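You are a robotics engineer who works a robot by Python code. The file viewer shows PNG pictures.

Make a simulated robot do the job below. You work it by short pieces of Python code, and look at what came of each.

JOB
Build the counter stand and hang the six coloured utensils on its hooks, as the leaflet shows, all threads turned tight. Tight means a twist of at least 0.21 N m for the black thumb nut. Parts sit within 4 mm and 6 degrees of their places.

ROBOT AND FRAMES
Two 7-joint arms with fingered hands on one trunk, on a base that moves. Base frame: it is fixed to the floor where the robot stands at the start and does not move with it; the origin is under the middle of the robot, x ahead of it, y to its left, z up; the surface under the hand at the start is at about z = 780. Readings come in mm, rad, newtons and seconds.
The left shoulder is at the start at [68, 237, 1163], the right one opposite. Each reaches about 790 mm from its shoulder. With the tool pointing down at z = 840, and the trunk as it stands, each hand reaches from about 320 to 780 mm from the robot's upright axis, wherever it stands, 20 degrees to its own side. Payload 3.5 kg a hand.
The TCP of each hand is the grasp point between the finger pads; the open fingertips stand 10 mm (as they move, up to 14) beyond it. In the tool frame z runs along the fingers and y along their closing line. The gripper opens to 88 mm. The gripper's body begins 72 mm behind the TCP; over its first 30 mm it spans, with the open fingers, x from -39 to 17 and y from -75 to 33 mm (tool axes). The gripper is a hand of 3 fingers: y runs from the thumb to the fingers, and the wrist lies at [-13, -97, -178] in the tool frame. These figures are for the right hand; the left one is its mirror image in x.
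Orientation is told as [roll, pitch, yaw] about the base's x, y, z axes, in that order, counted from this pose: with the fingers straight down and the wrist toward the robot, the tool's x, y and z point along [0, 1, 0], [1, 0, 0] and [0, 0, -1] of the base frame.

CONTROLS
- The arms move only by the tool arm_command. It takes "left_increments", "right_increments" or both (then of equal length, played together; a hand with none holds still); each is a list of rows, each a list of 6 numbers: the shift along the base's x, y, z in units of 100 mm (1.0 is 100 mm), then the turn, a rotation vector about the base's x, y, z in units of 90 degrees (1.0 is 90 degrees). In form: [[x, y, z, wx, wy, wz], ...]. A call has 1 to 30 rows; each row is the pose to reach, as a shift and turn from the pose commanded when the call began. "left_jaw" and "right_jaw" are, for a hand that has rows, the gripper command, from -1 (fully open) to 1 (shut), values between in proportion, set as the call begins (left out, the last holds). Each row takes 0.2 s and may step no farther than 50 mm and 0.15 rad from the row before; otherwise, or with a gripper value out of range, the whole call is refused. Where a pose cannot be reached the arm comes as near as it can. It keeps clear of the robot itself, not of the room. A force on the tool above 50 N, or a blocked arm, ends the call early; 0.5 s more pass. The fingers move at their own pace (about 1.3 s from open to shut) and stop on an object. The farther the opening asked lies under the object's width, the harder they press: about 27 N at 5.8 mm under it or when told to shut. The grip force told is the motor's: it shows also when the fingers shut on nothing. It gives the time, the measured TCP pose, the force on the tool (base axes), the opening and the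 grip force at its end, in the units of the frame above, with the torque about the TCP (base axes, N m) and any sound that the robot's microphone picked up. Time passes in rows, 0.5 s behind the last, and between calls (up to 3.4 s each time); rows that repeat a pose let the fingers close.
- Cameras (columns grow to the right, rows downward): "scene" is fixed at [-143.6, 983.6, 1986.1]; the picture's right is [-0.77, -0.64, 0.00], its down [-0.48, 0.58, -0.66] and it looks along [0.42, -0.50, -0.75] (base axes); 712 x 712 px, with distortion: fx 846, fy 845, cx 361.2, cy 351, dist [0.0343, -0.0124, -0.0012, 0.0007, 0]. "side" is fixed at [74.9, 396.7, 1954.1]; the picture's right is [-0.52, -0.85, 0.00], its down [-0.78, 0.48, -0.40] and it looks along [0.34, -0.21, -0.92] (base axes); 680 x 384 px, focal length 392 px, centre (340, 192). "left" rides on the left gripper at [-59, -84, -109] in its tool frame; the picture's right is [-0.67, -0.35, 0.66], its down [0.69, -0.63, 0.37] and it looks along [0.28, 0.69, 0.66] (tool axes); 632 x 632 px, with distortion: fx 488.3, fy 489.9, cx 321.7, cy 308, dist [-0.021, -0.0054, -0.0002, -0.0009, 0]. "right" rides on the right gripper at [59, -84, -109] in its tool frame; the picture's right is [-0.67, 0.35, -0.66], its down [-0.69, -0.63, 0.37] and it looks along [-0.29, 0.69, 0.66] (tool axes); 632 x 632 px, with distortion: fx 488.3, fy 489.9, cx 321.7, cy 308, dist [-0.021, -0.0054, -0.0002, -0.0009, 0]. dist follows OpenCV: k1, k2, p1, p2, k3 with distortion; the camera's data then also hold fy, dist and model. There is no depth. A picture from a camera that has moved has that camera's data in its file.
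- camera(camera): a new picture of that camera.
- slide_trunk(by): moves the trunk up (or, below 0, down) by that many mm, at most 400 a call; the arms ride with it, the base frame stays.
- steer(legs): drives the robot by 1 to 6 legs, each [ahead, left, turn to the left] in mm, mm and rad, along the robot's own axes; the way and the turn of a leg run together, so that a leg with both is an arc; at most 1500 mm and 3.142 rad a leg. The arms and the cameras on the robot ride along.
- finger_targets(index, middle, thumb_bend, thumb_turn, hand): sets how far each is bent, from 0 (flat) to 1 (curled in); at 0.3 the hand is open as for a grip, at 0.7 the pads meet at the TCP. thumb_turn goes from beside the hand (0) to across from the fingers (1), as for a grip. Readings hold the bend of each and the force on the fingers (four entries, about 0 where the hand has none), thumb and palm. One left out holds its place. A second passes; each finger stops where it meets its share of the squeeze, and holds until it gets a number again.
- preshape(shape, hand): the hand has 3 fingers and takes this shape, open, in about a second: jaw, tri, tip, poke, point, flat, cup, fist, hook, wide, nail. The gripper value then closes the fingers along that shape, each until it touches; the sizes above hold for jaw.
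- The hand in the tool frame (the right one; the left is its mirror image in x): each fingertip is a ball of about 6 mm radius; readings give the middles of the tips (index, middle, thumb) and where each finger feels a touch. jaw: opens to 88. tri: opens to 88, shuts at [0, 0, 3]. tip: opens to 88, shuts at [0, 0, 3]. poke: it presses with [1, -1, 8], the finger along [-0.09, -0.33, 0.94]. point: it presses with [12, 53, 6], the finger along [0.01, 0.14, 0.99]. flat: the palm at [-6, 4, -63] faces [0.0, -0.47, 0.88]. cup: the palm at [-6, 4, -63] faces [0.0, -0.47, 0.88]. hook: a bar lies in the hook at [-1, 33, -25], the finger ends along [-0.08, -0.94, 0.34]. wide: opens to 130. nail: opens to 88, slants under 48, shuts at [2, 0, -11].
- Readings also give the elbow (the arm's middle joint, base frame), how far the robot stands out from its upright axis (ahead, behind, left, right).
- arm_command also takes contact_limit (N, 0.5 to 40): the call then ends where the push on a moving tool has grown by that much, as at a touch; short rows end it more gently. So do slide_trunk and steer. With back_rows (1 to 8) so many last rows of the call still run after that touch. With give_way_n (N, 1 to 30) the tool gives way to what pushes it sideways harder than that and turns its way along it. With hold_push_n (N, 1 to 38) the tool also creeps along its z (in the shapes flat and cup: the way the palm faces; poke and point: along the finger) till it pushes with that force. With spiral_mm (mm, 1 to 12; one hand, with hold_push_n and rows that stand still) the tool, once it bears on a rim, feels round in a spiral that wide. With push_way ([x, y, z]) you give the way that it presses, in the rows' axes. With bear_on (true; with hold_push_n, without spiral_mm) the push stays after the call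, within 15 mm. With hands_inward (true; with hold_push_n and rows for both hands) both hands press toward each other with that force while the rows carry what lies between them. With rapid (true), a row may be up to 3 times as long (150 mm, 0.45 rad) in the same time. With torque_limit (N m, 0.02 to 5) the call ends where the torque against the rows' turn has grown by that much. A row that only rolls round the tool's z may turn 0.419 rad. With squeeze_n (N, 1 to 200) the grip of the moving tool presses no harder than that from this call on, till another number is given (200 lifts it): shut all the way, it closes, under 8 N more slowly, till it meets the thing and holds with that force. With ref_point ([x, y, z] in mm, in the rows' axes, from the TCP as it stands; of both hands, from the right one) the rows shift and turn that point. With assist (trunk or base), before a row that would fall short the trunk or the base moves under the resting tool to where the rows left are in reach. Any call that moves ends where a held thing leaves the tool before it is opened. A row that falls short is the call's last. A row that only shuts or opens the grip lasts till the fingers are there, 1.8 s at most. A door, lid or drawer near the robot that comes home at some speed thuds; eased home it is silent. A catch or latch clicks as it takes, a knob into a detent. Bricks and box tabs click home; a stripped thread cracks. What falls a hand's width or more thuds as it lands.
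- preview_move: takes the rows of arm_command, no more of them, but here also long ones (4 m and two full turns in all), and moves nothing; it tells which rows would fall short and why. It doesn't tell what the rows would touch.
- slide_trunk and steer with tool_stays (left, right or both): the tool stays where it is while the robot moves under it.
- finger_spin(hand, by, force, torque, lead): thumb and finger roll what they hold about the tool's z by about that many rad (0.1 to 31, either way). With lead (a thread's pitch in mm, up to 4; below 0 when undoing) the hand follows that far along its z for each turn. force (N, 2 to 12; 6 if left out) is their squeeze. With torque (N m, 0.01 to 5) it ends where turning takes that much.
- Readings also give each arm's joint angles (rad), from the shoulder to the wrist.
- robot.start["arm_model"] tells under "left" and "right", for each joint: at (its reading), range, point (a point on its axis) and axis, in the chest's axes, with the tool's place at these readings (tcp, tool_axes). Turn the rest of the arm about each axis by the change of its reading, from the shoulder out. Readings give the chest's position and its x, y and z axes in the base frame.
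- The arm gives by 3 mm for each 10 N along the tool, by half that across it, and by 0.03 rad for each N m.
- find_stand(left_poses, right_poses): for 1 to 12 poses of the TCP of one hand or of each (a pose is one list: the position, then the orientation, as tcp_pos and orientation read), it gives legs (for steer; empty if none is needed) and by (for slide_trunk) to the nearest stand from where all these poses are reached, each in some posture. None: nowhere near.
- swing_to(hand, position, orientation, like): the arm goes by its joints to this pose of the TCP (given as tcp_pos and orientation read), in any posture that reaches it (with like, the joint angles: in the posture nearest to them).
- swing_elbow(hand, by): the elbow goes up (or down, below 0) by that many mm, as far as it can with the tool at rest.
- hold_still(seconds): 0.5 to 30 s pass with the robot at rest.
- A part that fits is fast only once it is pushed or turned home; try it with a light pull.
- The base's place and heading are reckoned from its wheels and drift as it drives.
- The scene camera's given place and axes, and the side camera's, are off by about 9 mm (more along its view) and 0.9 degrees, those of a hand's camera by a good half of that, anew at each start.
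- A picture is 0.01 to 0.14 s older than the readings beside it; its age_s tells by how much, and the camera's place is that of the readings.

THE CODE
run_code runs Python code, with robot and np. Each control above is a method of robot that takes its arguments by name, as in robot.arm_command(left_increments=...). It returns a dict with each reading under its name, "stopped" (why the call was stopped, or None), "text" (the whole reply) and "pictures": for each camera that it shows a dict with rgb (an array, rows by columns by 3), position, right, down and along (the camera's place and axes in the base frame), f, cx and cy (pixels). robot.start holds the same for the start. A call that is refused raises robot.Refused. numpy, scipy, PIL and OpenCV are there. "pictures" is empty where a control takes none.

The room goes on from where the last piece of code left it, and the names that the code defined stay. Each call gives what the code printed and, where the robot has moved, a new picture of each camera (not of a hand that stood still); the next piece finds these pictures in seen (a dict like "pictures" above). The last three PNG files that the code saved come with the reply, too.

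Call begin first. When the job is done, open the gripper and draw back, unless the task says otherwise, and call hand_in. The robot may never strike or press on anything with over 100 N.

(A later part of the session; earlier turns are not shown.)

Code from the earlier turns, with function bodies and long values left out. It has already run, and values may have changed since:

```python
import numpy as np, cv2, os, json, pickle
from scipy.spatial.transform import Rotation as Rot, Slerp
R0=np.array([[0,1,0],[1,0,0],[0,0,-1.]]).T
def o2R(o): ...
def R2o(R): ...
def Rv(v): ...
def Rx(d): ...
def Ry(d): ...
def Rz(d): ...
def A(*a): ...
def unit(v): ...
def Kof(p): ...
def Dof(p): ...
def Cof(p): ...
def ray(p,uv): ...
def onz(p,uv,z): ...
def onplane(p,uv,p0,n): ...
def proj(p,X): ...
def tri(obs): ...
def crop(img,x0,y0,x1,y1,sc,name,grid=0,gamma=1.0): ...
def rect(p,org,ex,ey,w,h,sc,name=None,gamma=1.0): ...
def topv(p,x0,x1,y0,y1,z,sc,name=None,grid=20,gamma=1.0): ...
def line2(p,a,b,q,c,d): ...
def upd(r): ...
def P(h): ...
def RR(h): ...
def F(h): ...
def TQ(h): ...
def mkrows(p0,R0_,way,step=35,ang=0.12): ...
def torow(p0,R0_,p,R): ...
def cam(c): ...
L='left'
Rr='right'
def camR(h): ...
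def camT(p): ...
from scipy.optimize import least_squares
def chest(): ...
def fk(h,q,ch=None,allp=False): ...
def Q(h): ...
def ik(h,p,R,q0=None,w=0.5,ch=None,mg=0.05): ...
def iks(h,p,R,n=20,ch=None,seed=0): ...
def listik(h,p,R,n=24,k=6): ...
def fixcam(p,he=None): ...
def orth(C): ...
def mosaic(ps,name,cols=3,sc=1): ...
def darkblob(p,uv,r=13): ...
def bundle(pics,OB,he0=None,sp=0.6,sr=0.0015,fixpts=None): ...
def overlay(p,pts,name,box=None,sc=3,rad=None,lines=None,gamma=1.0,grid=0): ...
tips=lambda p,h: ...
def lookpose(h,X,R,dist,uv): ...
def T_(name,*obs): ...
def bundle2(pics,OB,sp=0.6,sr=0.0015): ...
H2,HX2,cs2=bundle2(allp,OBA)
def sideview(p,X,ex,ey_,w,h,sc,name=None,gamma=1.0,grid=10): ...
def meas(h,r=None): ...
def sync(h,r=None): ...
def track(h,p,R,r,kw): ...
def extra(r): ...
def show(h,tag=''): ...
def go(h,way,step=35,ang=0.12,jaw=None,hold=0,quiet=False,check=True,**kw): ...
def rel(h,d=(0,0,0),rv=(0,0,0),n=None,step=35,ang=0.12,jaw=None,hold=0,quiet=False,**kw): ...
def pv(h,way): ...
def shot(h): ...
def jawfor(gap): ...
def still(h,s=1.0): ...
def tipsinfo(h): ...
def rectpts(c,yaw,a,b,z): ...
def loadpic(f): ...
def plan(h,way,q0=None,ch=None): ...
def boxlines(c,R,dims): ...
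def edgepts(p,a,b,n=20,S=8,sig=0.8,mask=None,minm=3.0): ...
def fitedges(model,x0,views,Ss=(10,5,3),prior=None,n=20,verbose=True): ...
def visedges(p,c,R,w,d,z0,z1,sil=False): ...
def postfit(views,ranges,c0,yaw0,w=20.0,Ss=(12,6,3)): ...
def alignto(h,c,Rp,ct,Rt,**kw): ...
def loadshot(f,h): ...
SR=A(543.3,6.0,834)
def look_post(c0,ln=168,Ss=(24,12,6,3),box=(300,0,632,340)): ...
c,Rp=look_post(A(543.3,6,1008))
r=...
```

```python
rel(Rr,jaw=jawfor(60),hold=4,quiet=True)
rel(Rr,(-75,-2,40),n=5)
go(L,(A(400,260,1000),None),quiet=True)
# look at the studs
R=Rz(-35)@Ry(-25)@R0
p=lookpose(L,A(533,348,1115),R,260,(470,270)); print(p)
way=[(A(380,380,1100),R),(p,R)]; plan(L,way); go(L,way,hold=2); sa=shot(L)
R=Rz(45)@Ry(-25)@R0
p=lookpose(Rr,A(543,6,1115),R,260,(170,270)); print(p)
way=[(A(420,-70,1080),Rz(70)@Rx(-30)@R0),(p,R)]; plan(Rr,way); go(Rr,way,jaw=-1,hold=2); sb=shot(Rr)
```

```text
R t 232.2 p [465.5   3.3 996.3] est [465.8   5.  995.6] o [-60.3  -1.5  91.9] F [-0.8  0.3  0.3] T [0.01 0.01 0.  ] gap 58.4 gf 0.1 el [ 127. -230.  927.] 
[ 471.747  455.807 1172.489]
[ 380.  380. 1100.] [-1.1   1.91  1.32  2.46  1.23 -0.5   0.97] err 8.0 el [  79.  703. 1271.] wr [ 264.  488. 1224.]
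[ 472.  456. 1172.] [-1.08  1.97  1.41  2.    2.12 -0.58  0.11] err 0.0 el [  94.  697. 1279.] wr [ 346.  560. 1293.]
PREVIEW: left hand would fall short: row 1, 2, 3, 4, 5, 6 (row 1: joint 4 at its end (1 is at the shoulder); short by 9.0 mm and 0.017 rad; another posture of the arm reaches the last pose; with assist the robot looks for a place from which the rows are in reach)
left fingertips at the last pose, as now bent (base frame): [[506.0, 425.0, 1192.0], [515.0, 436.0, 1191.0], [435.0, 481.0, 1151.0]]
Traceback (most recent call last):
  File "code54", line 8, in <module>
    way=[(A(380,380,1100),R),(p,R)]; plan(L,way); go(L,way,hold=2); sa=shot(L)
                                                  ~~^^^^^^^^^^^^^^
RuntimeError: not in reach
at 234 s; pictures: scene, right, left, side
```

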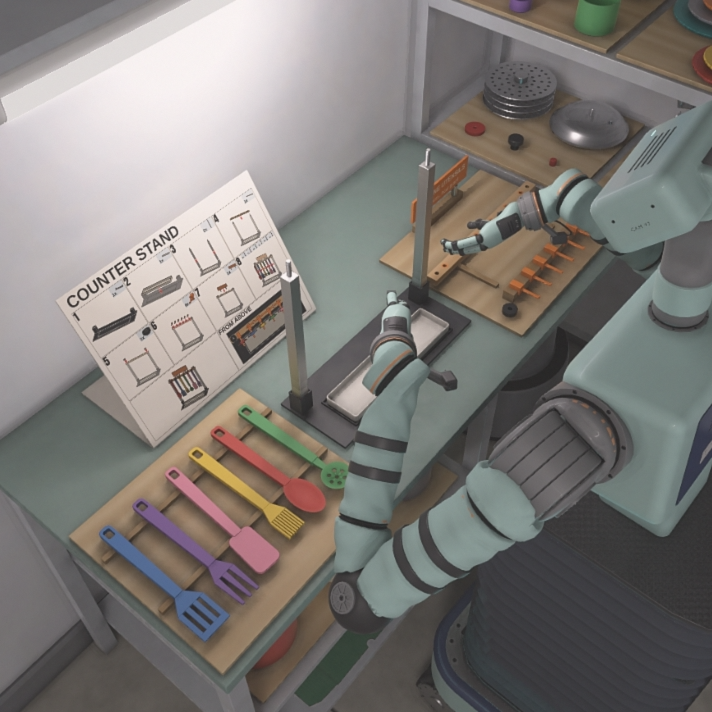

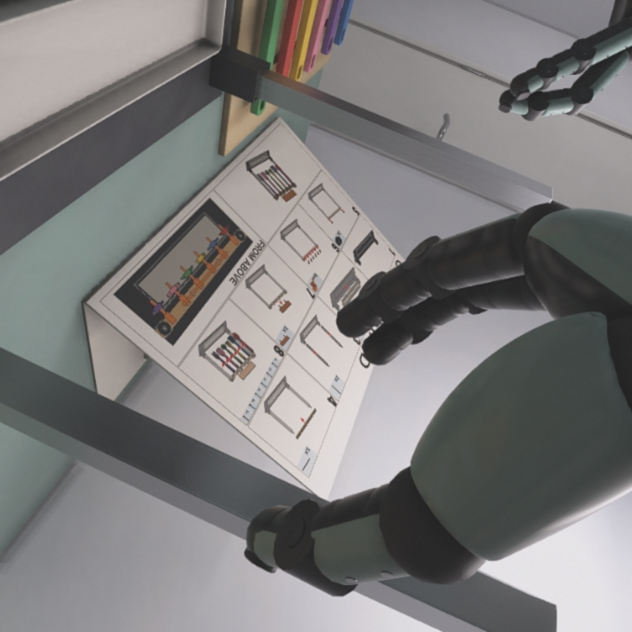

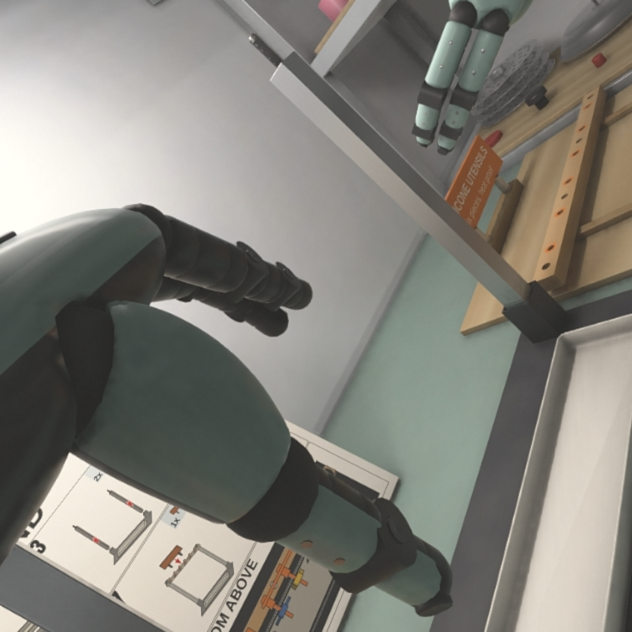

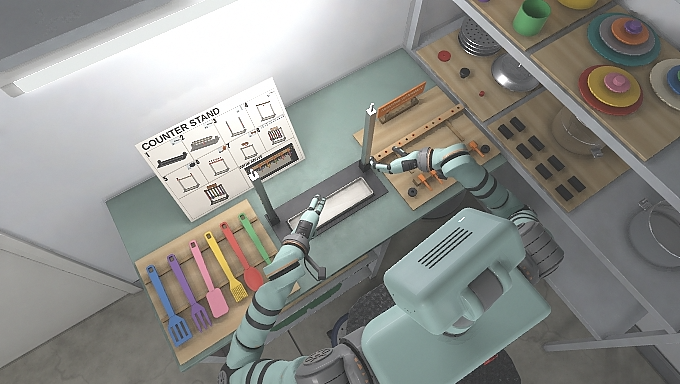

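```python
R=Rz(-45)@Ry(-20)@R0
p=lookpose(L,A(533,348,1115),R,260,(470,270)); print(p)
way=[(A(425,270,1120),Rz(-48)@Ry(-12)@R0),(A(430,330,1200),None),(A(470,470,1210),R),(p,R)]; plan(L,way); go(L,way,hold=2); sa=shot(L)
R=Rz(45)@Ry(-20)@R0
p=lookpose(Rr,A(543,6,1115),R,260,(170,270)); print(p)
way=[(A(460,-80,1080),Rz(70)@Rx(-30)@R0),(p,R)]; plan(Rr,way); go(Rr,way,jaw=-1,hold=2); sb=shot(Rr)
```

```text
[ 495.243  460.962 1182.032]
[ 425.  270. 1120.] [ 1.12  0.96 -0.43  2.26  1.78 -1.68  1.03] err 0.0 el [ 291.  611. 1118.] wr [ 346.  376. 1274.]
[ 430.  330. 1200.] [ 1.21  1.14 -0.28  2.11  2.11 -1.74  0.91] err 0.0 el [ 270.  641. 1170.] wr [ 351.  436. 1354.]
[ 470.  470. 1210.] [ 0.84  1.19  0.16  1.88  2.22 -1.77  0.48] err 0.0 el [ 213.  677. 1122.] wr [ 372.  586. 1344.]
[ 495.  461. 1182.] [ 0.84  1.1   0.12  1.85  2.11 -1.74  0.43] err 0.0 el [ 227.  664. 1101.] wr [ 397.  577. 1316.]
 L t 237.1 p [ 495.6  460.6 1183.3] est [ 495.3  460.9 1182.3] o [  0.  -19.7 -44.9] F [0.2 0.1 1.2] T [ 0.   -0.02  0.01] gap 87.7 gf 0.1 el [ 226.  667. 1105.] 
[ 502.592 -110.75  1189.87 ]
[ 460.  -80. 1080.] [ 0.63  1.16 -0.02  2.19  1.86 -1.64 -0.04] err 0.0 el [ 185. -317. 1084.] wr [ 354. -144. 1240.]
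[ 503. -111. 1190.] [ 0.85  1.25  0.    1.78  2.17 -1.57  0.29] err 0.0 el [ 207. -317. 1135.] wr [ 404. -227. 1324.]
 R t 240.2 p [ 502.2 -109.  1191.5] est [ 502.5 -110.3 1190.3] o [  0.3 -20.   44.9] F [-1.1 -0.5 -0.7] T [ 0.   -0.02 -0.02] gap 88.1 gf 0.1 el [ 210. -317. 1132.]
at 240 s; pictures: scene, right, left, side
```

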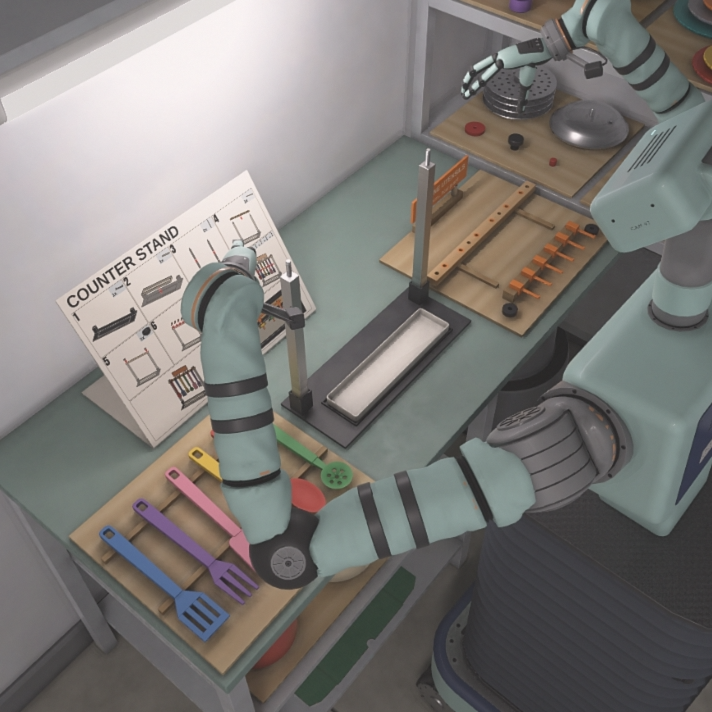

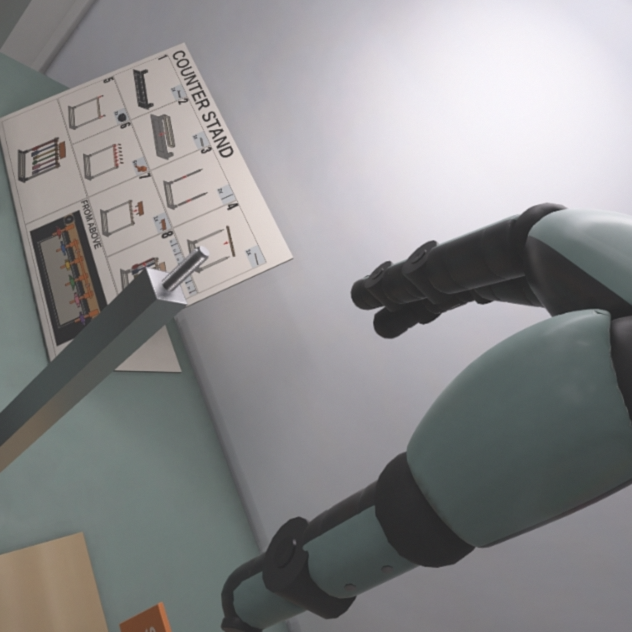

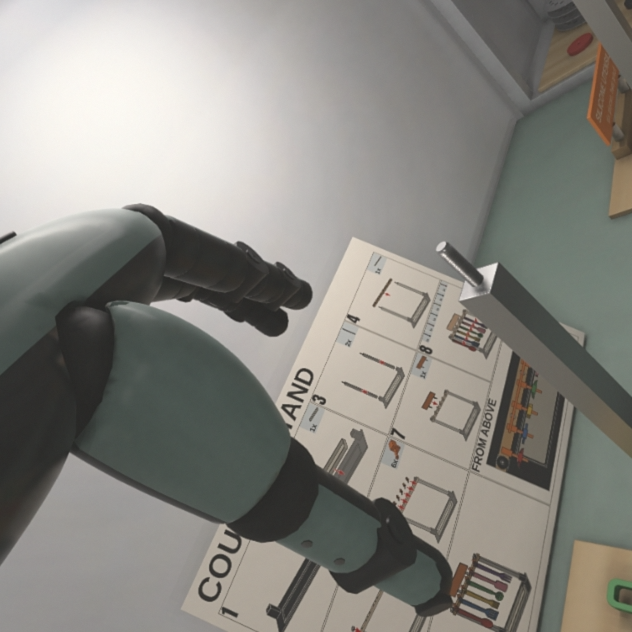

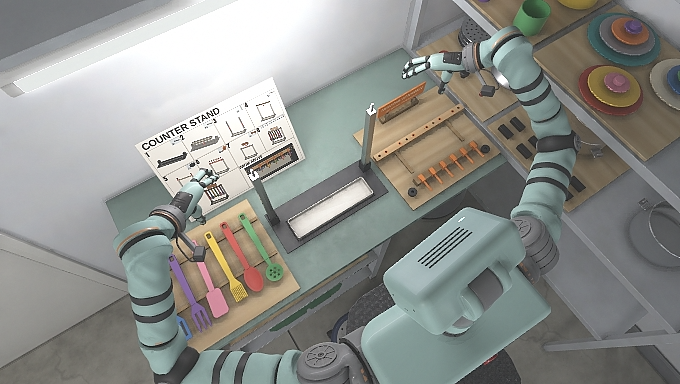

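```python
R=Rz(-25)@Ry(0)@R0
p=lookpose(Rr,A(543,6,1115),R,250,(180,350)); print(p)
go(Rr,[(p+A(0,-40,30),None),(p,R)],hold=2); sb2=shot(Rr)
R=Rz(50)@Ry(-10)@R0
p=lookpose(Rr,A(533,348,1115),R,260,(170,300)); print(p)
go(Rr,[(p,R)],hold=2); sa2=shot(Rr)
def around(p,X,r=45,sc=5,**k):
    u,v=proj(p,X); u=np.clip(u,r,632-r); v=np.clip(v,r,632-r); return crop(p,u-r,v-r,int(u-r)+2*r,int(v-r)+2*r,sc,None,grid=10,**k)
mosaic([around(sa,A(533,348,1118),sc=6),around(sa2,A(533,348,1118),sc=6),around(sb,A(543,6,1118),sc=6),around(sb2,A(543,6,1118),sc=6)],'a.png',2)
```

```text
[ 486.978    5.459 1227.219]
 R t 244.2 p [ 487.4    5.9 1225.6] est [ 487.1    5.6 1226.8] o [  0.1  -0.1 -25.1] F [ 0.4 -0.7  0.2] T [0.   0.03 0.04] gap 88.1 gf 0.1 el [ 276. -220. 1327.] 
[ 509.494  252.284 1215.545]
 R t 247.0 p [ 508.9  250.8 1216.4] est [ 509.3  251.9 1215.8] o [  0.2 -10.2  50.1] F [0.  0.  0.5] T [ 0.    0.   -0.03] gap 88.1 gf 0.1 el [ 366.  -77. 1207.]
at 247 s; pictures: scene, right, side, a.png
```

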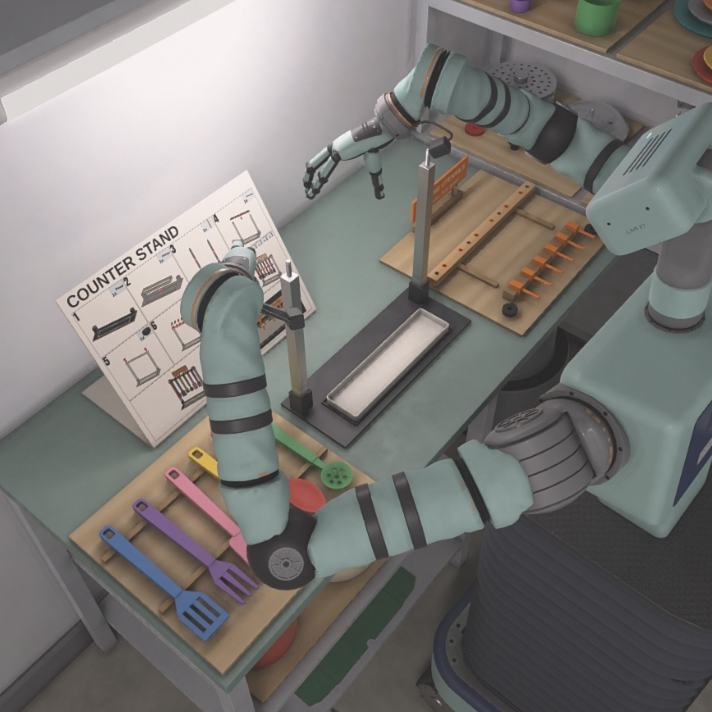

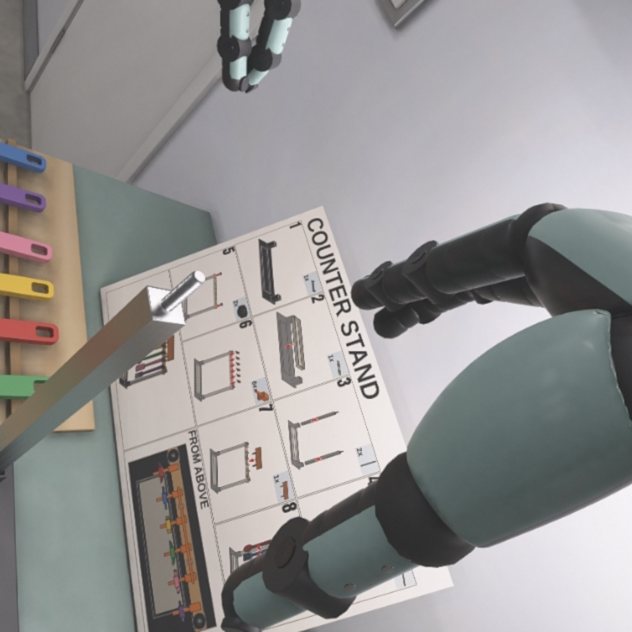

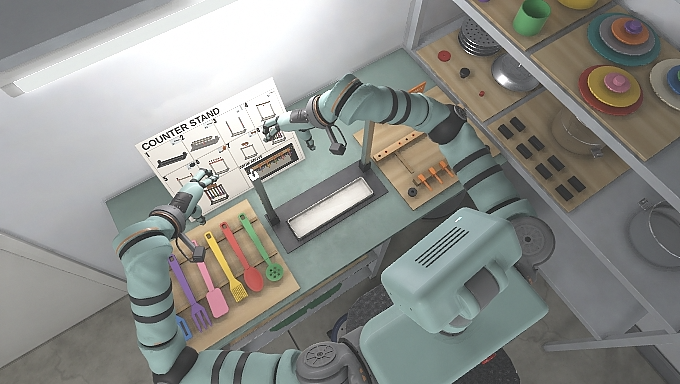

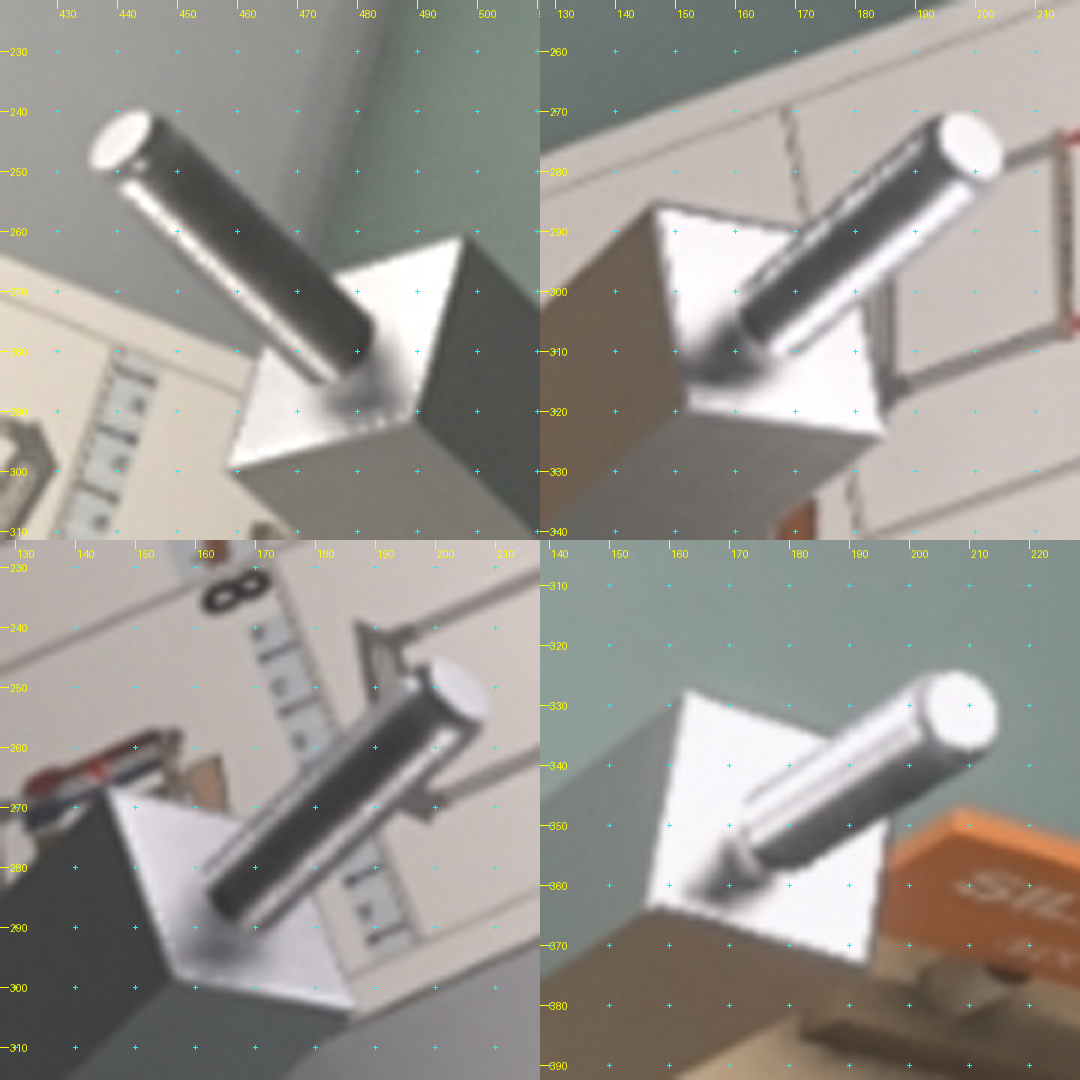

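```python
STL=T_('L tip',(sa,(440.6,244.8)),(sa2,(199.3,275.6)))
T_('L shoulder',(sa,(478,280.1)),(sa2,(165.8,304.6)))
STR=T_('R tip',(sb,(203.6,250.6)),(sb2,(208.4,331)))
T_('R shoulder',(sb,(166,285.4)),(sb2,(177.8,350.4)))
print(np.linalg.norm(STL-STR), np.degrees(np.arctan2(STR[0]-STL[0],STL[1]-STR[1])))
BARC=(HX2[0]+HX2[9])/2; print(BARC, np.degrees(np.arctan2(HX2[9][0]-HX2[0][0],HX2[0][1]-HX2[9][1])))
R=Rz(2.5)@R0
way=[(A(480,60,1230),R0),(A(470,-110,1170),R),(A(520,-200,960),R),(A(553.7,-224.4,880),R),(A(553.7,-224.4,835),R)]
plan(Rr,way)
go(Rr,way,jaw=jawfor(38),hold=2)
t1=shot(Rr)
overlay(t1,[HX2[k] for k in (1,2,3,4,5)],'a.png',None,1.5,lines=boxlines(BARC-A(0,0,8),Rz(2.5),(24,376,16)))
```

```text
L tip [ 534.   348.8 1138.3] [1.9, 1.9]
L shoulder [ 533.8  348.9 1108.3] [1.9, 1.9]
R tip [ 545.6    4.9 1137.9] [0.3, 0.4]
R shoulder [ 545.7    5.1 1107.9] [0.1, 0.1]
344.1448969412004 1.938482112985472
[ 553.73  -224.435  813.411] 2.514035221423547
[ 480.   60. 1230.] [ 1.89  1.06 -0.97  1.85  2.17 -2.14  1.93] err 0.0 el [ 301. -205. 1297.] wr [ 383.   47. 1408.]
[ 470. -110. 1170.] [ 1.36  1.55 -0.67  2.02  2.04 -1.78  1.36] err 0.0 el [ 190. -320. 1241.] wr [ 374. -127. 1348.]
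[ 520. -200.  960.] [ 0.79  1.51 -0.72  1.85  1.48 -1.09  0.93] err 0.0 el [ 165. -339. 1164.] wr [ 424. -217. 1138.]
[ 554. -224.  880.] [ 0.74  1.32 -0.77  1.59  1.36 -0.94  0.74] err 0.0 el [ 188. -324. 1111.] wr [ 457. -241. 1058.]
[ 554. -224.  835.] [ 0.7   1.24 -0.79  1.52  1.27 -0.86  0.72] err 0.0 el [ 190. -317. 1087.] wr [ 457. -241. 1013.]
 R t 253.4 p [ 552.9 -225.8  835.4] est [ 553.5 -224.8  835.1] o [0.1 0.4 2.6] F [-0.6 -0.1 -0.4] T [ 0.02 -0.02  0.  ] gap 39.1 gf 0.0 el [ 181. -311. 1065.]
at 253 s; pictures: scene, right, side, a.png
```

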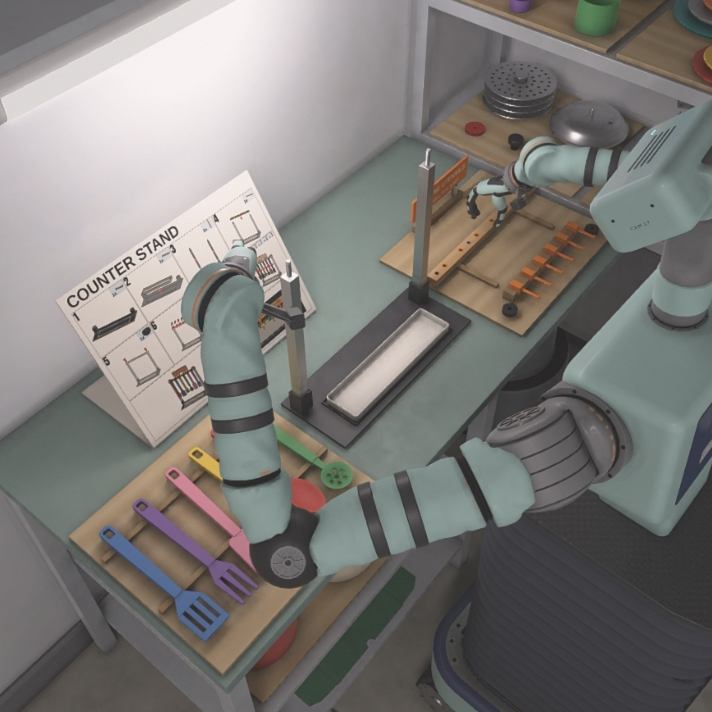

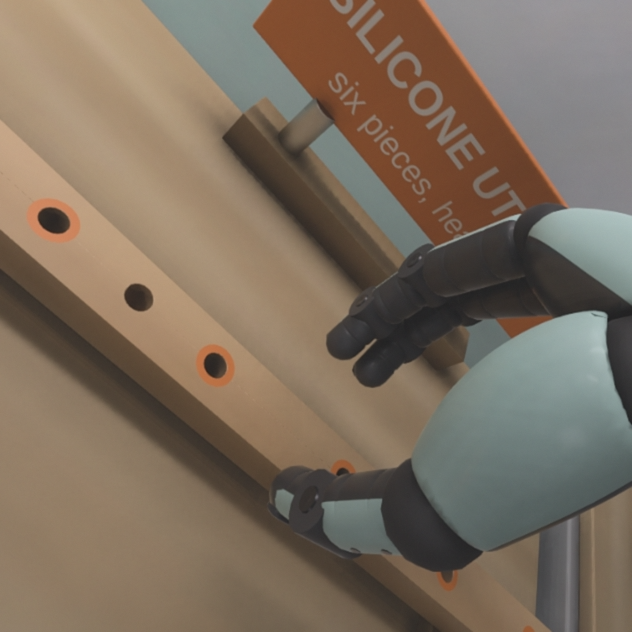

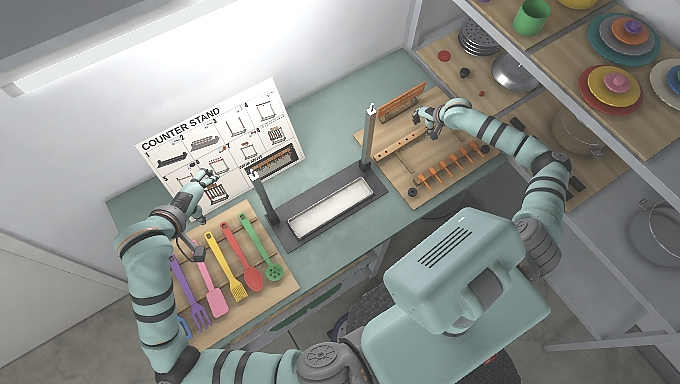

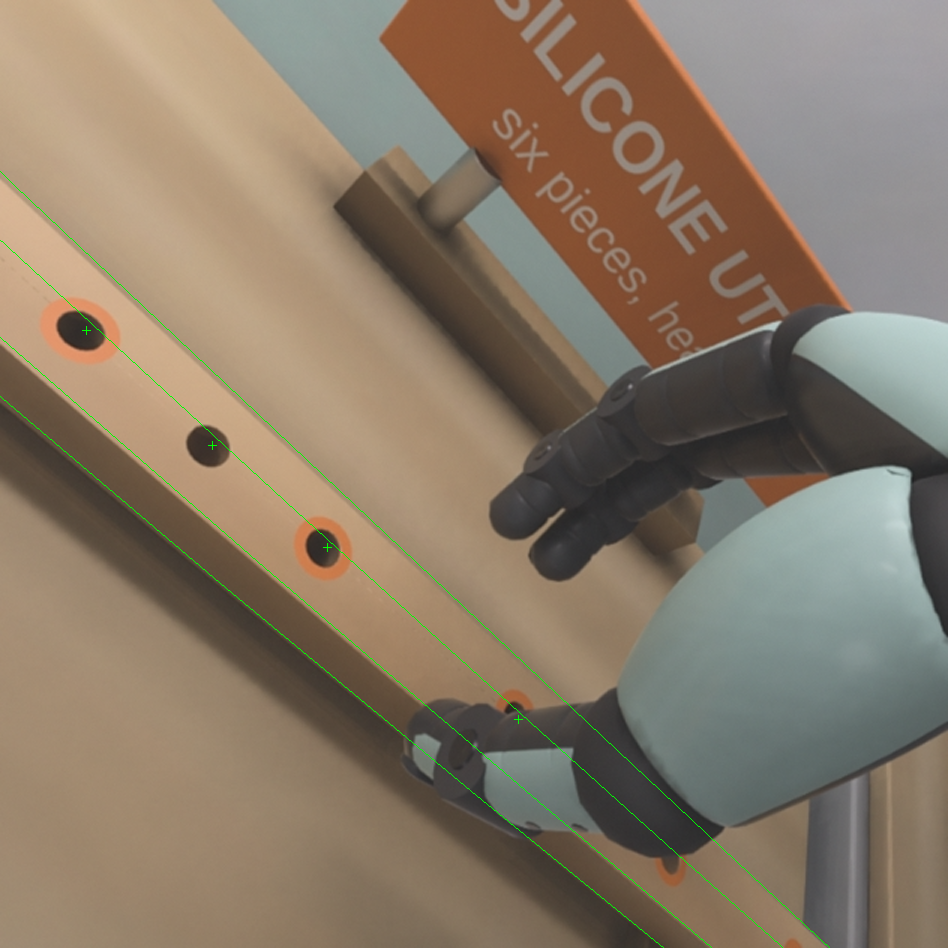

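```python
r=go(Rr,(A(553.7,-224.0,808),R),step=3,contact_limit=3); assert not r['stopped']
rel(Rr,jaw=1,hold=4,squeeze_n=20); tipsinfo(Rr)
rel(Rr,(0,6,30),n=5); tipsinfo(Rr)
R=Rz(1.94)@R0
way=[(A(480,-205,870),None),(A(460,-100,930),None),(A(460,100,1050),None),(A(470,177,1190),R),(A(540,177,1190),R),(A(540,177,1170),R)]
plan(Rr,way); print(pv(Rr,way))
```

```text
R t 255.7 p [ 553.6 -223.   807.5] est [ 553.7 -223.8  807.9] o [0.1 0.4 2.6] F [-0.4  0.8  0.5] T [ 0.01  0.03 -0.01] gap 39.1 gf 0.1 el [ 183. -300. 1047.] 
 R t 257.9 p [ 553.6 -222.7  807.6] est [ 553.7 -223.5  807.8] o [0.1 0.5 2.6] F [-0.1  0.1 -0.3] T [ 0.    0.   -0.01] gap 18.9 gf 19.4 el [ 183. -300. 1047.] 
   tips [[4.3, 13.8, 3.0], [-10.1, 15.5, 3.1], [-0.1, -16.5, 3.0]] ff [11.4, 6.6, 0.0, 0.1, 18.0, 0.0] bend [0.63, 0.62, 0.6, 1.0]
 R t 259.4 p [ 552.8 -216.8  836.2] est [ 553.4 -217.3  837.4] o [0.2 0.3 2.5] F [ 1.  -0.6 -1.2] T [0.   0.02 0.01] gap 18.9 gf 19.6 el [ 179. -311. 1058.] 
   tips [[4.3, 13.8, 3.0], [-10.1, 15.5, 3.1], [-0.1, -16.5, 3.0]] ff [11.4, 6.3, 0.0, 0.0, 17.8, 0.0] bend [0.63, 0.62, 0.6, 1.0]
[ 480. -205.  870.] [ 0.4   1.37 -0.51  1.9   1.2  -1.01  0.94] err 0.0 el [ 129. -343. 1101.] wr [ 385. -222. 1048.]
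[ 460. -100.  930.] [ 0.61  1.3  -0.57  2.19  1.25 -1.45  1.38] err 0.0 el [ 170. -329. 1100.] wr [ 365. -117. 1108.]
[ 460.  100. 1050.] [ 1.4   0.85 -0.93  2.14  1.72 -2.15  2.13] err 0.0 el [ 332. -194. 1159.] wr [ 365.   83. 1228.]
[ 470.  177. 1190.] [ 1.85  0.68 -0.96  1.78  2.07 -2.27  2.19] err 0.0 el [ 350. -109. 1271.] wr [ 374.  161. 1368.]
[ 540.  177. 1190.] [ 1.79  0.58 -0.89  1.49  1.86 -2.21  1.9 ] err 0.0 el [ 360.  -85. 1246.] wr [ 444.  161. 1368.]
[ 540.  177. 1170.] [ 1.74  0.58 -0.89  1.53  1.82 -2.19  1.91] err 0.0 el [ 362.  -89. 1233.] wr [ 444.  161. 1348.]
every row is in reach
right fingertips at the last pose, as now bent (base frame): [[554.0, 182.0, 1167.0], [556.0, 168.0, 1167.0], [524.0, 177.0, 1168.0]]
at 259 s; pictures: scene, right, side
```

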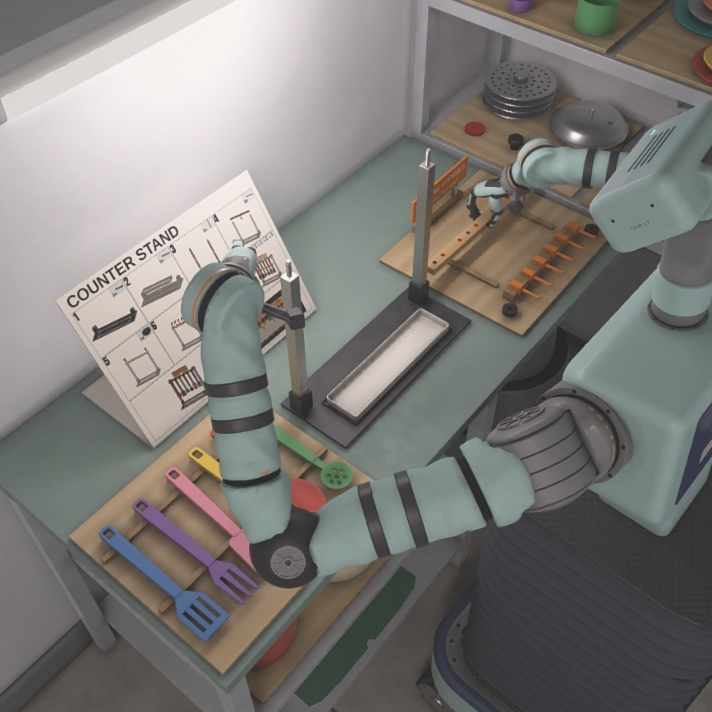

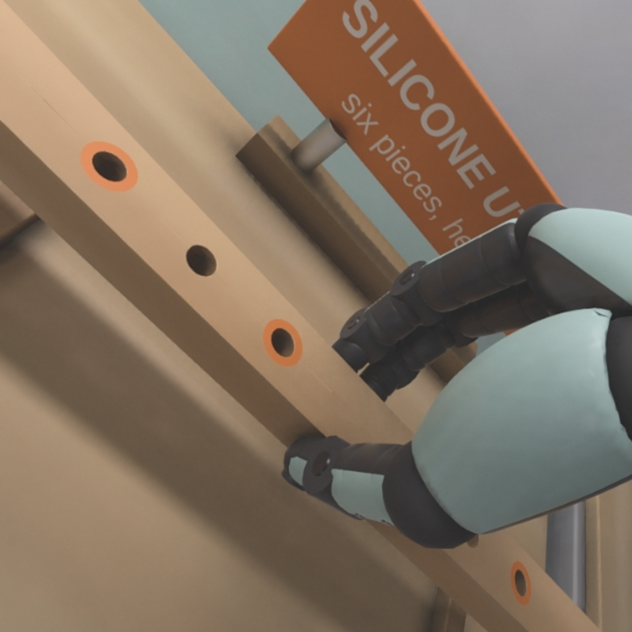

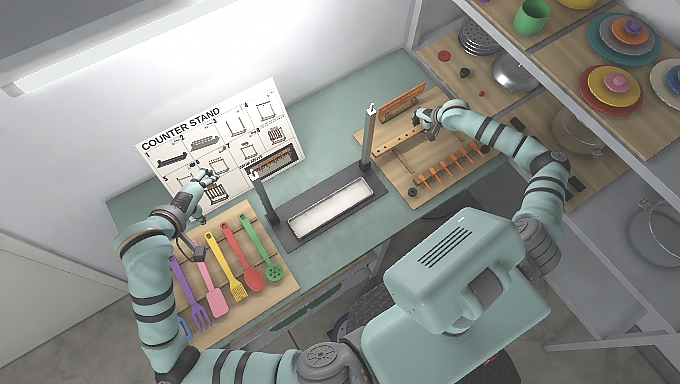

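```python
way[0]=(A(475,-212,870),None)
go(Rr,way,step=25,ang=0.07,hold=3); tipsinfo(Rr)
t1=shot(Rr); t2=shot(L)
```

```text
R t 267.5 p [ 540.7  176.1 1169.6] est [ 540.2  176.8 1169.9] o [ 0.1 -0.3  1.9] F [ 0.4 -0.3 -0.6] T [ 0.    0.01 -0.02] gap 18.0 gf 19.6 el [ 365.  -91. 1229.] 
   tips [[4.7, 14.3, 3.0], [-10.1, 15.5, 3.1], [-0.9, -15.7, 3.0]] ff [10.7, 6.9, 0.0, 0.0, 17.6, 0.0] bend [0.63, 0.62, 0.6, 1.0]
at 268 s; pictures: scene, right, side
```

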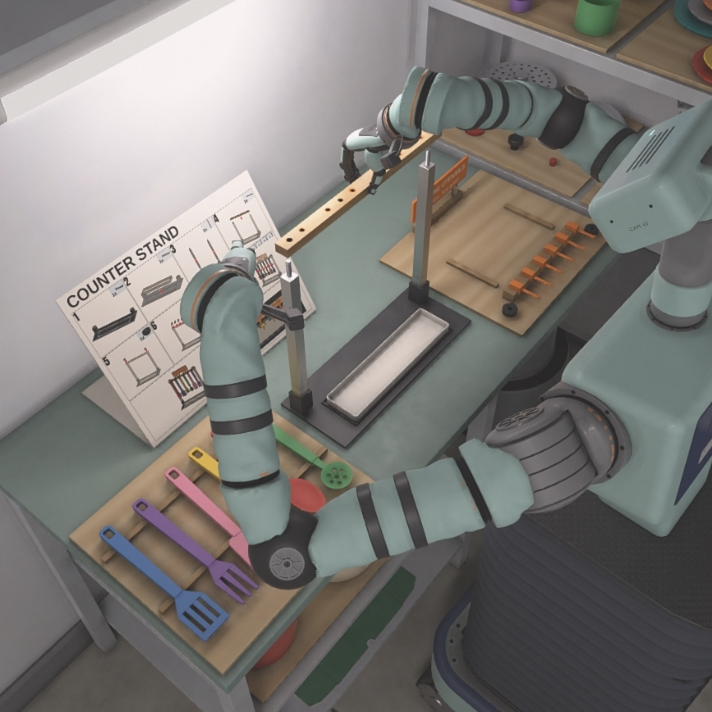

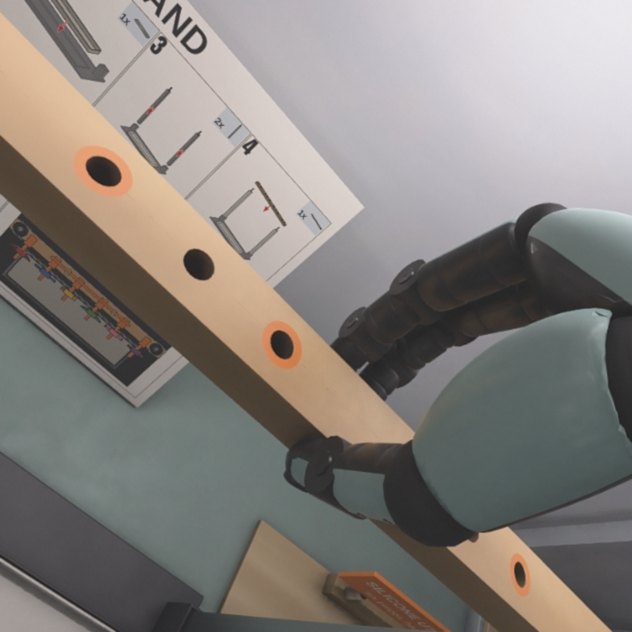

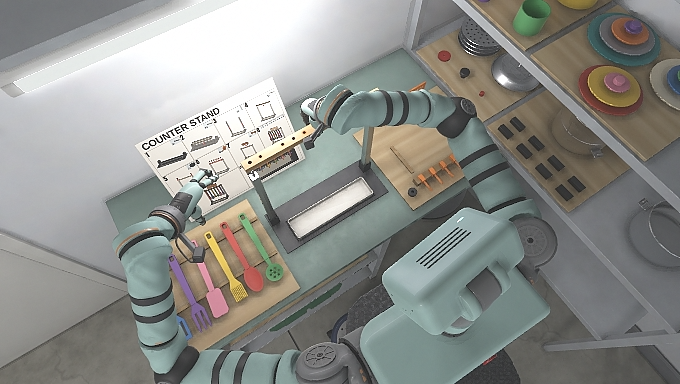

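```python
HOFF=A(171.8,145,87,58,29,-29,-58,-87,-145,-171.8)
def barfit(obs,c0,R0_):
    """c: middle of the top face"""
    def pose(x): return c0+x[:3],Rv(np.radians(x[3:]))@R0_
    def f(x):
        c,R=pose(x); return np.r_[np.concatenate([proj(p,c+R@A(0,HOFF[k],0))-uv for p,k,uv in obs]),x[4]/1.0]
    s=least_squares(f,np.zeros(6),loss='soft_l1'); c,R=pose(s.x)
    print('res',s.fun.round(1)); print('c',c,'rot',np.degrees(Rot.from_matrix(R).as_rotvec()),'L hole',c+R@A(0,HOFF[0],-16),'R hole',c+R@A(0,HOFF[9],-16))
    return c,R
crop(t2,300,0,632,332,3,'a.png',grid=10)
```

```text
at 268 s; pictures: a.png
```

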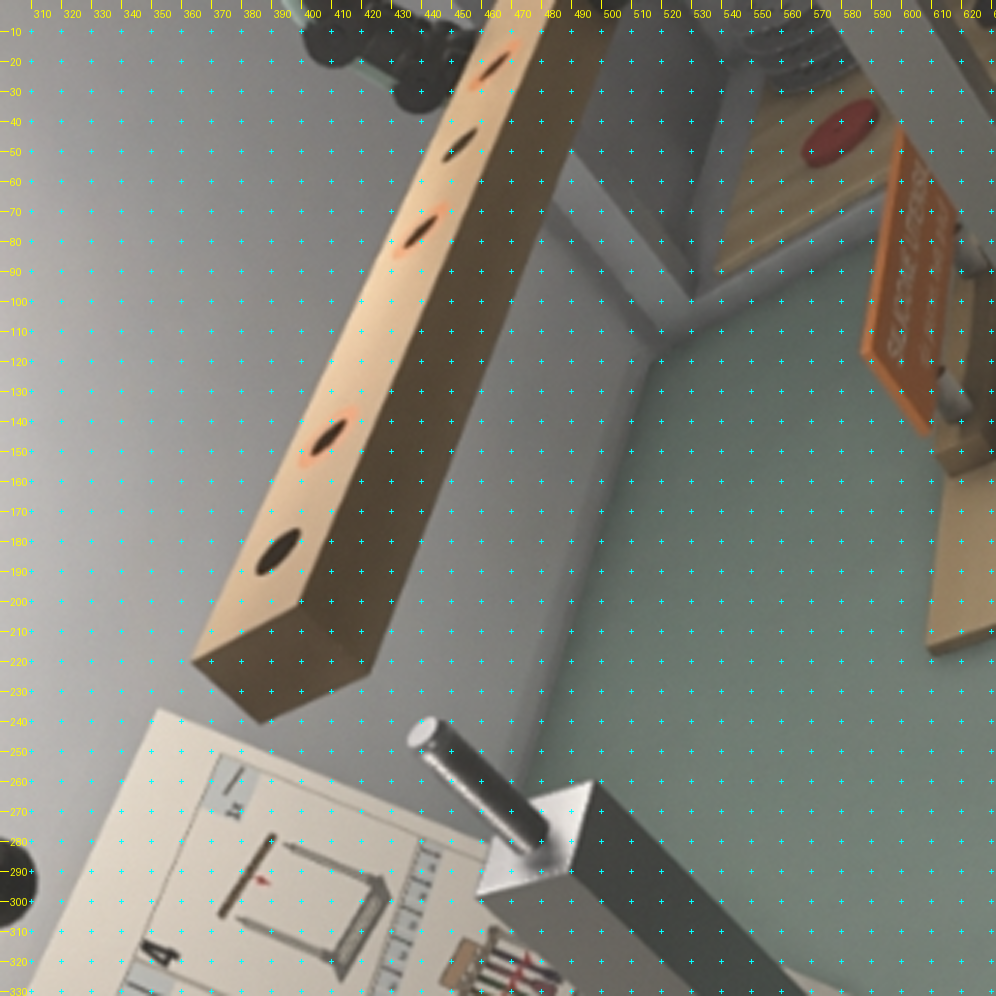

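```python
def posefit(obs,c0,R0_,wp=0.0,wr=0.0,verbose=True):
    def pose(x): return c0+x[:3],Rv(np.radians(x[3:]))@R0_
    def f(x):
        c,R=pose(x); return np.r_[np.concatenate([proj(p,c+R@np.array(m,float))-uv for p,m,uv in obs]),x[:3]*wp,x[3:]*wr]
    s=least_squares(f,np.zeros(6),loss='soft_l1'); c,R=pose(s.x)
    if verbose: print('res',s.fun[:-6].round(1)); print('c',c,'rot',np.degrees(Rot.from_matrix(R).as_rotvec()))
    return c,R
H=lambda k:A(0,HOFF[k],0)
obs=[(t2,H(k),darkblob(t2,uv,r)[0]) for k,uv,r in [(0,(392,183),11),(1,(409,145),9),(2,(440,77),8),(3,(453,48),8),(4,(464,22),7)]]
obs+=[(t1,H(k),darkblob(t1,uv,r)[0]) for k,uv,r in [(2,(103,172),24),(3,(199,264),22),(4,(282,344),20),(7,(519,574),14)]]
obs+=[(t2,(12,188,0),A(363.3,220.3)),(t2,(-12,188,0),A(398.7,201)),(t2,(-12,188,-16),A(422.7,224)),(t2,(12,188,-16),A(386.3,240.7))]
c,Rb=posefit(obs,A(540,177,1175),Rz(2))
print('L',c+Rb@A(0,HOFF[0],-16),'R',c+Rb@A(0,HOFF[9],-16),STL,STR)
```

```text
res [-1.3  1.3 -1.5  1.6 -1.9  1.2 -2.3  0.9 -2.2  0.8 -2.   1.5 -0.5  0.8 -0.1  0.8  2.5 -0.1 -0.6 -1.3  0.1 -1.3  0.5 -0.5 -0.2 -0.4]
c [ 539.507  173.095 1175.931] rot [ 0.423 -0.093  2.619]
L [ 531.678  344.83  1161.194] R [ 547.383    1.598 1158.67 ] [ 533.963  348.802 1138.276] [ 545.605    4.854 1137.948]
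at 268 s; pictures: none, as the robot has not moved
```

```python
def rep(c,Rb): print('   L',(c+Rb@A(0,HOFF[0],-16)).round(1),'R',(c+Rb@A(0,HOFF[9],-16)).round(1))
def barlines(c,R,y0,y1): return [(c+R@A(x,y0,z),c+R@A(x,y1,z)) for x,z in((12,0),(-12,0),(-12,-16))]
def lineobs(p,c,R,y0,y1,S=6):
    out=[]
    for (x,z),(a,b) in zip(((12,0),(-12,0),(-12,-16)),barlines(c,R,y0,y1)):
        for t,u,m in edgepts(p,a,b,8,S): out.append((p,A(x,y0+(y1-y0)*t,z),A(0,1,0),u))
    return out
def posefit2(obs,lobs,c0,R0_,wp=0.0,wr=0.0,verbose=True,wl=0.7):
    def pose(x): return c0+x[:3],Rv(np.radians(x[3:]))@R0_
    def f(x):
        c,R=pose(x); r=[proj(p,c+R@np.array(m,float))-uv for p,m,uv in obs]
        for p,m,d,uv in lobs:
            a,b=proj(p,[c+R@m,c+R@(m+d*0.2)]); e=unit(b-a); r.append([wl*((uv-a)[0]*-e[1]+(uv-a)[1]*e[0])])
        return np.r_[np.concatenate(r),x[:3]*wp,x[3:]*wr]
    s=least_squares(f,np.zeros(6),loss='soft_l1',f_scale=0.5); c,R=pose(s.x)
    if verbose: print('res pts',s.fun[:2*len(obs)].round(1),'lines med',np.median(np.abs(s.fun[2*len(obs):-6])).round(2) if lobs else '','c',c.round(1),'rot',np.degrees(Rot.from_matrix(R).as_rotvec()).round(2))
    return c,R
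oR=[o for o in obs if o[0] is t1]; oL=[o for o in obs if o[0] is t2]
cR,RbR=posefit2(oR,lineobs(t1,c,Rb,20,100,10),c,Rb); rep(cR,RbR)
cL,RbL=posefit2(oL[:5],lineobs(t2,c,Rb,30,180),c,Rb); rep(cL,RbL)
print('stud L in this left view',onz(t2,(441.3,243.7),1138.2), onz(t2,(478.5,279),1108.2))
```

```text
res pts [-0.4 -0.2  0.4 -0.1  0.3  0.3 -0.  -0.1] lines med 0.14 c [ 539.6  173.1 1175.7] rot [0.84 1.21 2.55]
   L [ 531.7  344.9 1162.3] R [ 546.9    1.7 1157.1]
res pts [ 0.1 -0.3  0.   0.3  0.1  0.2 -0.2 -0.   0.1 -0.1] lines med 0.04 c [ 539.1  170.6 1174.7] rot [ 0.53 -0.13  2.11]
   L [ 532.9  342.4 1160.3] R [ 545.5   -1.  1157.2]
stud L in this left view [ 532.326  348.946 1138.2  ] [ 532.394  348.755 1108.2  ]
at 268 s; pictures: none, as the robot has not moved
```

```python
c,Rb=posefit2(obs[:9],lineobs(t1,c,Rb,20,100,10)+lineobs(t2,c,Rb,30,180),c,Rb); rep(c,Rb)
MID=(STL+STR)/2; YAW=1.94
alignto(Rr,c,Rb,A(MID[0]-0.3,MID[1],1138+16+5),Rz(YAW),step=6,ang=0.02,hold=3); tipsinfo(Rr)
va=shot(L)
R=Rz(10)@Ry(-15)@R0
p=lookpose(L,A(534,349,1145),R,240,(480,260)); print(p)
way=[(A(440,450,1210),Rz(-20)@Ry(-15)@R0),(p,R)]; plan(L,way); print(pv(L,way))
```

```text
res pts [-0.5  0.3 -0.9  0.9 -1.6  1.4 -2.3  1.5 -2.4  1.8 -1.2  2.6  0.2  1.3  0.3  0.5  0.5 -4. ] lines med 0.75 c [ 540.3  172.9 1175.4] rot [0.64 0.66 3.06]
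   L [ 530.9  344.6 1161.3] R [ 549.2    1.5 1157.4]
 R t 268.8 p [ 539.4  182.2 1152.9] est [ 539.5  181.  1153.4] o [-0.8 -0.9  0.9] F [-0.7 -0.5 -1.9] T [-0.03  0.02 -0.02] gap 18.0 gf 19.9 el [ 364.  -86. 1221.] 
   tips [[4.7, 14.3, 3.0], [-10.1, 15.5, 3.1], [-0.9, -15.7, 3.0]] ff [10.7, 6.9, 0.0, 0.1, 17.6, 0.1] bend [0.63, 0.62, 0.6, 1.0]
[ 440.265  393.249 1208.709]
[ 440.  450. 1210.] [ 0.92  1.41  0.01  2.17  2.   -1.77  1.13] err 0.0 el [ 188.  697. 1178.] wr [ 313.  510. 1357.]
[ 440.  393. 1209.] [ 1.6   1.33 -0.72  2.3   2.03 -2.27  2.2 ] err 0.0 el [ 249.  647. 1259.] wr [ 301.  381. 1355.]
every row is in reach
left fingertips at the last pose, as now bent (base frame): [[488.0, 396.0, 1220.0], [486.0, 410.0, 1219.0], [392.0, 384.0, 1195.0]]
at 269 s; pictures: scene, right, side
```

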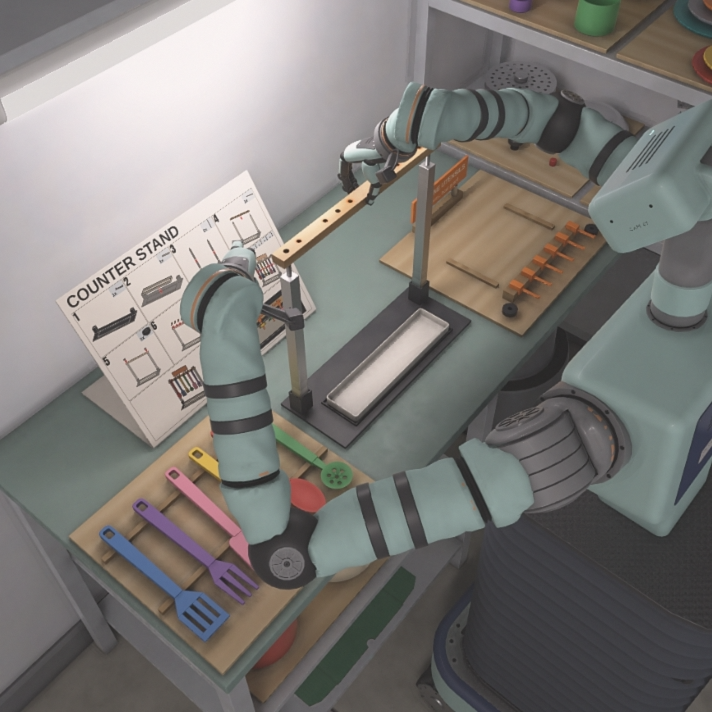

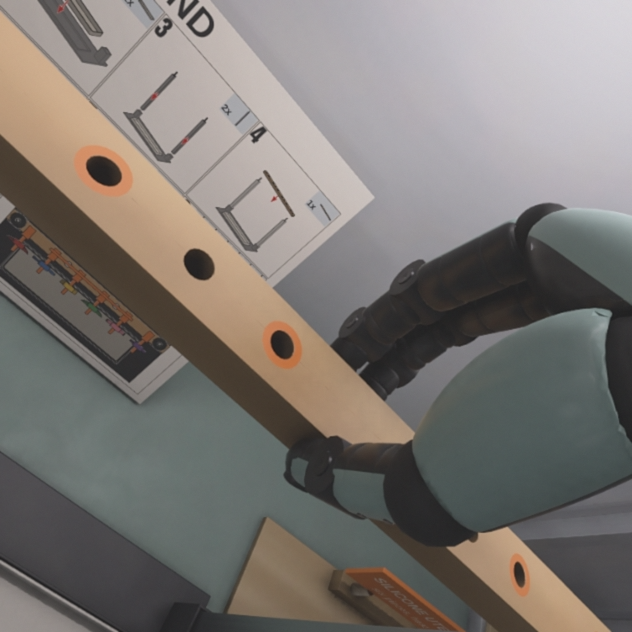

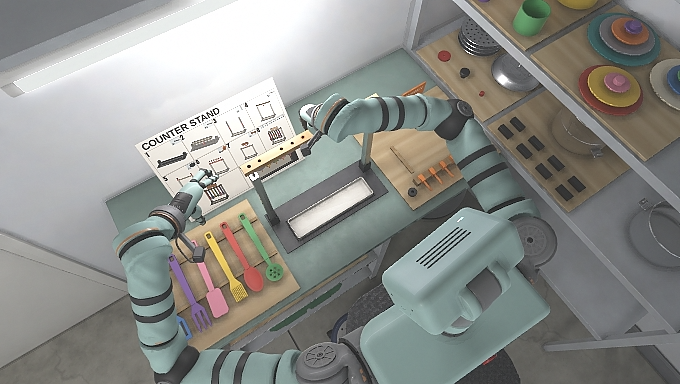

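```python
go(L,way,hold=2); vb=shot(L); vr=shot(Rr)
cN=A(MID[0],MID[1],1159)
def barov(p,c,R,X,r=70,sc=4.5):
    u,v=proj(p,X); u=np.clip(u,r,632-r); v=np.clip(v,r,632-r)
    return overlay(p,[c+R@H(k) for k in range(10)]+[STL,STL-A(0,0,30),STR,STR-A(0,0,30)],None,(int(u-r),int(v-r),int(u-r)+2*r,int(v-r)+2*r),sc,lines=boxlines(c-R@A(0,0,8),R,(24,376,16)),grid=10)
mosaic([barov(va,cN,Rz(YAW),STL),barov(vb,cN,Rz(YAW),STL)],'a.png',2)
```

```text
L t 272.0 p [ 439.3  392.2 1209.5] est [ 440.   393.  1208.9] o [  0.  -14.8   9.9] F [ 0.6  0.7 -0.1] T [ 0.02  0.02 -0.03] gap 87.7 gf 0.0 el [ 238.  649. 1272.]
at 272 s; pictures: scene, left, side, a.png
```

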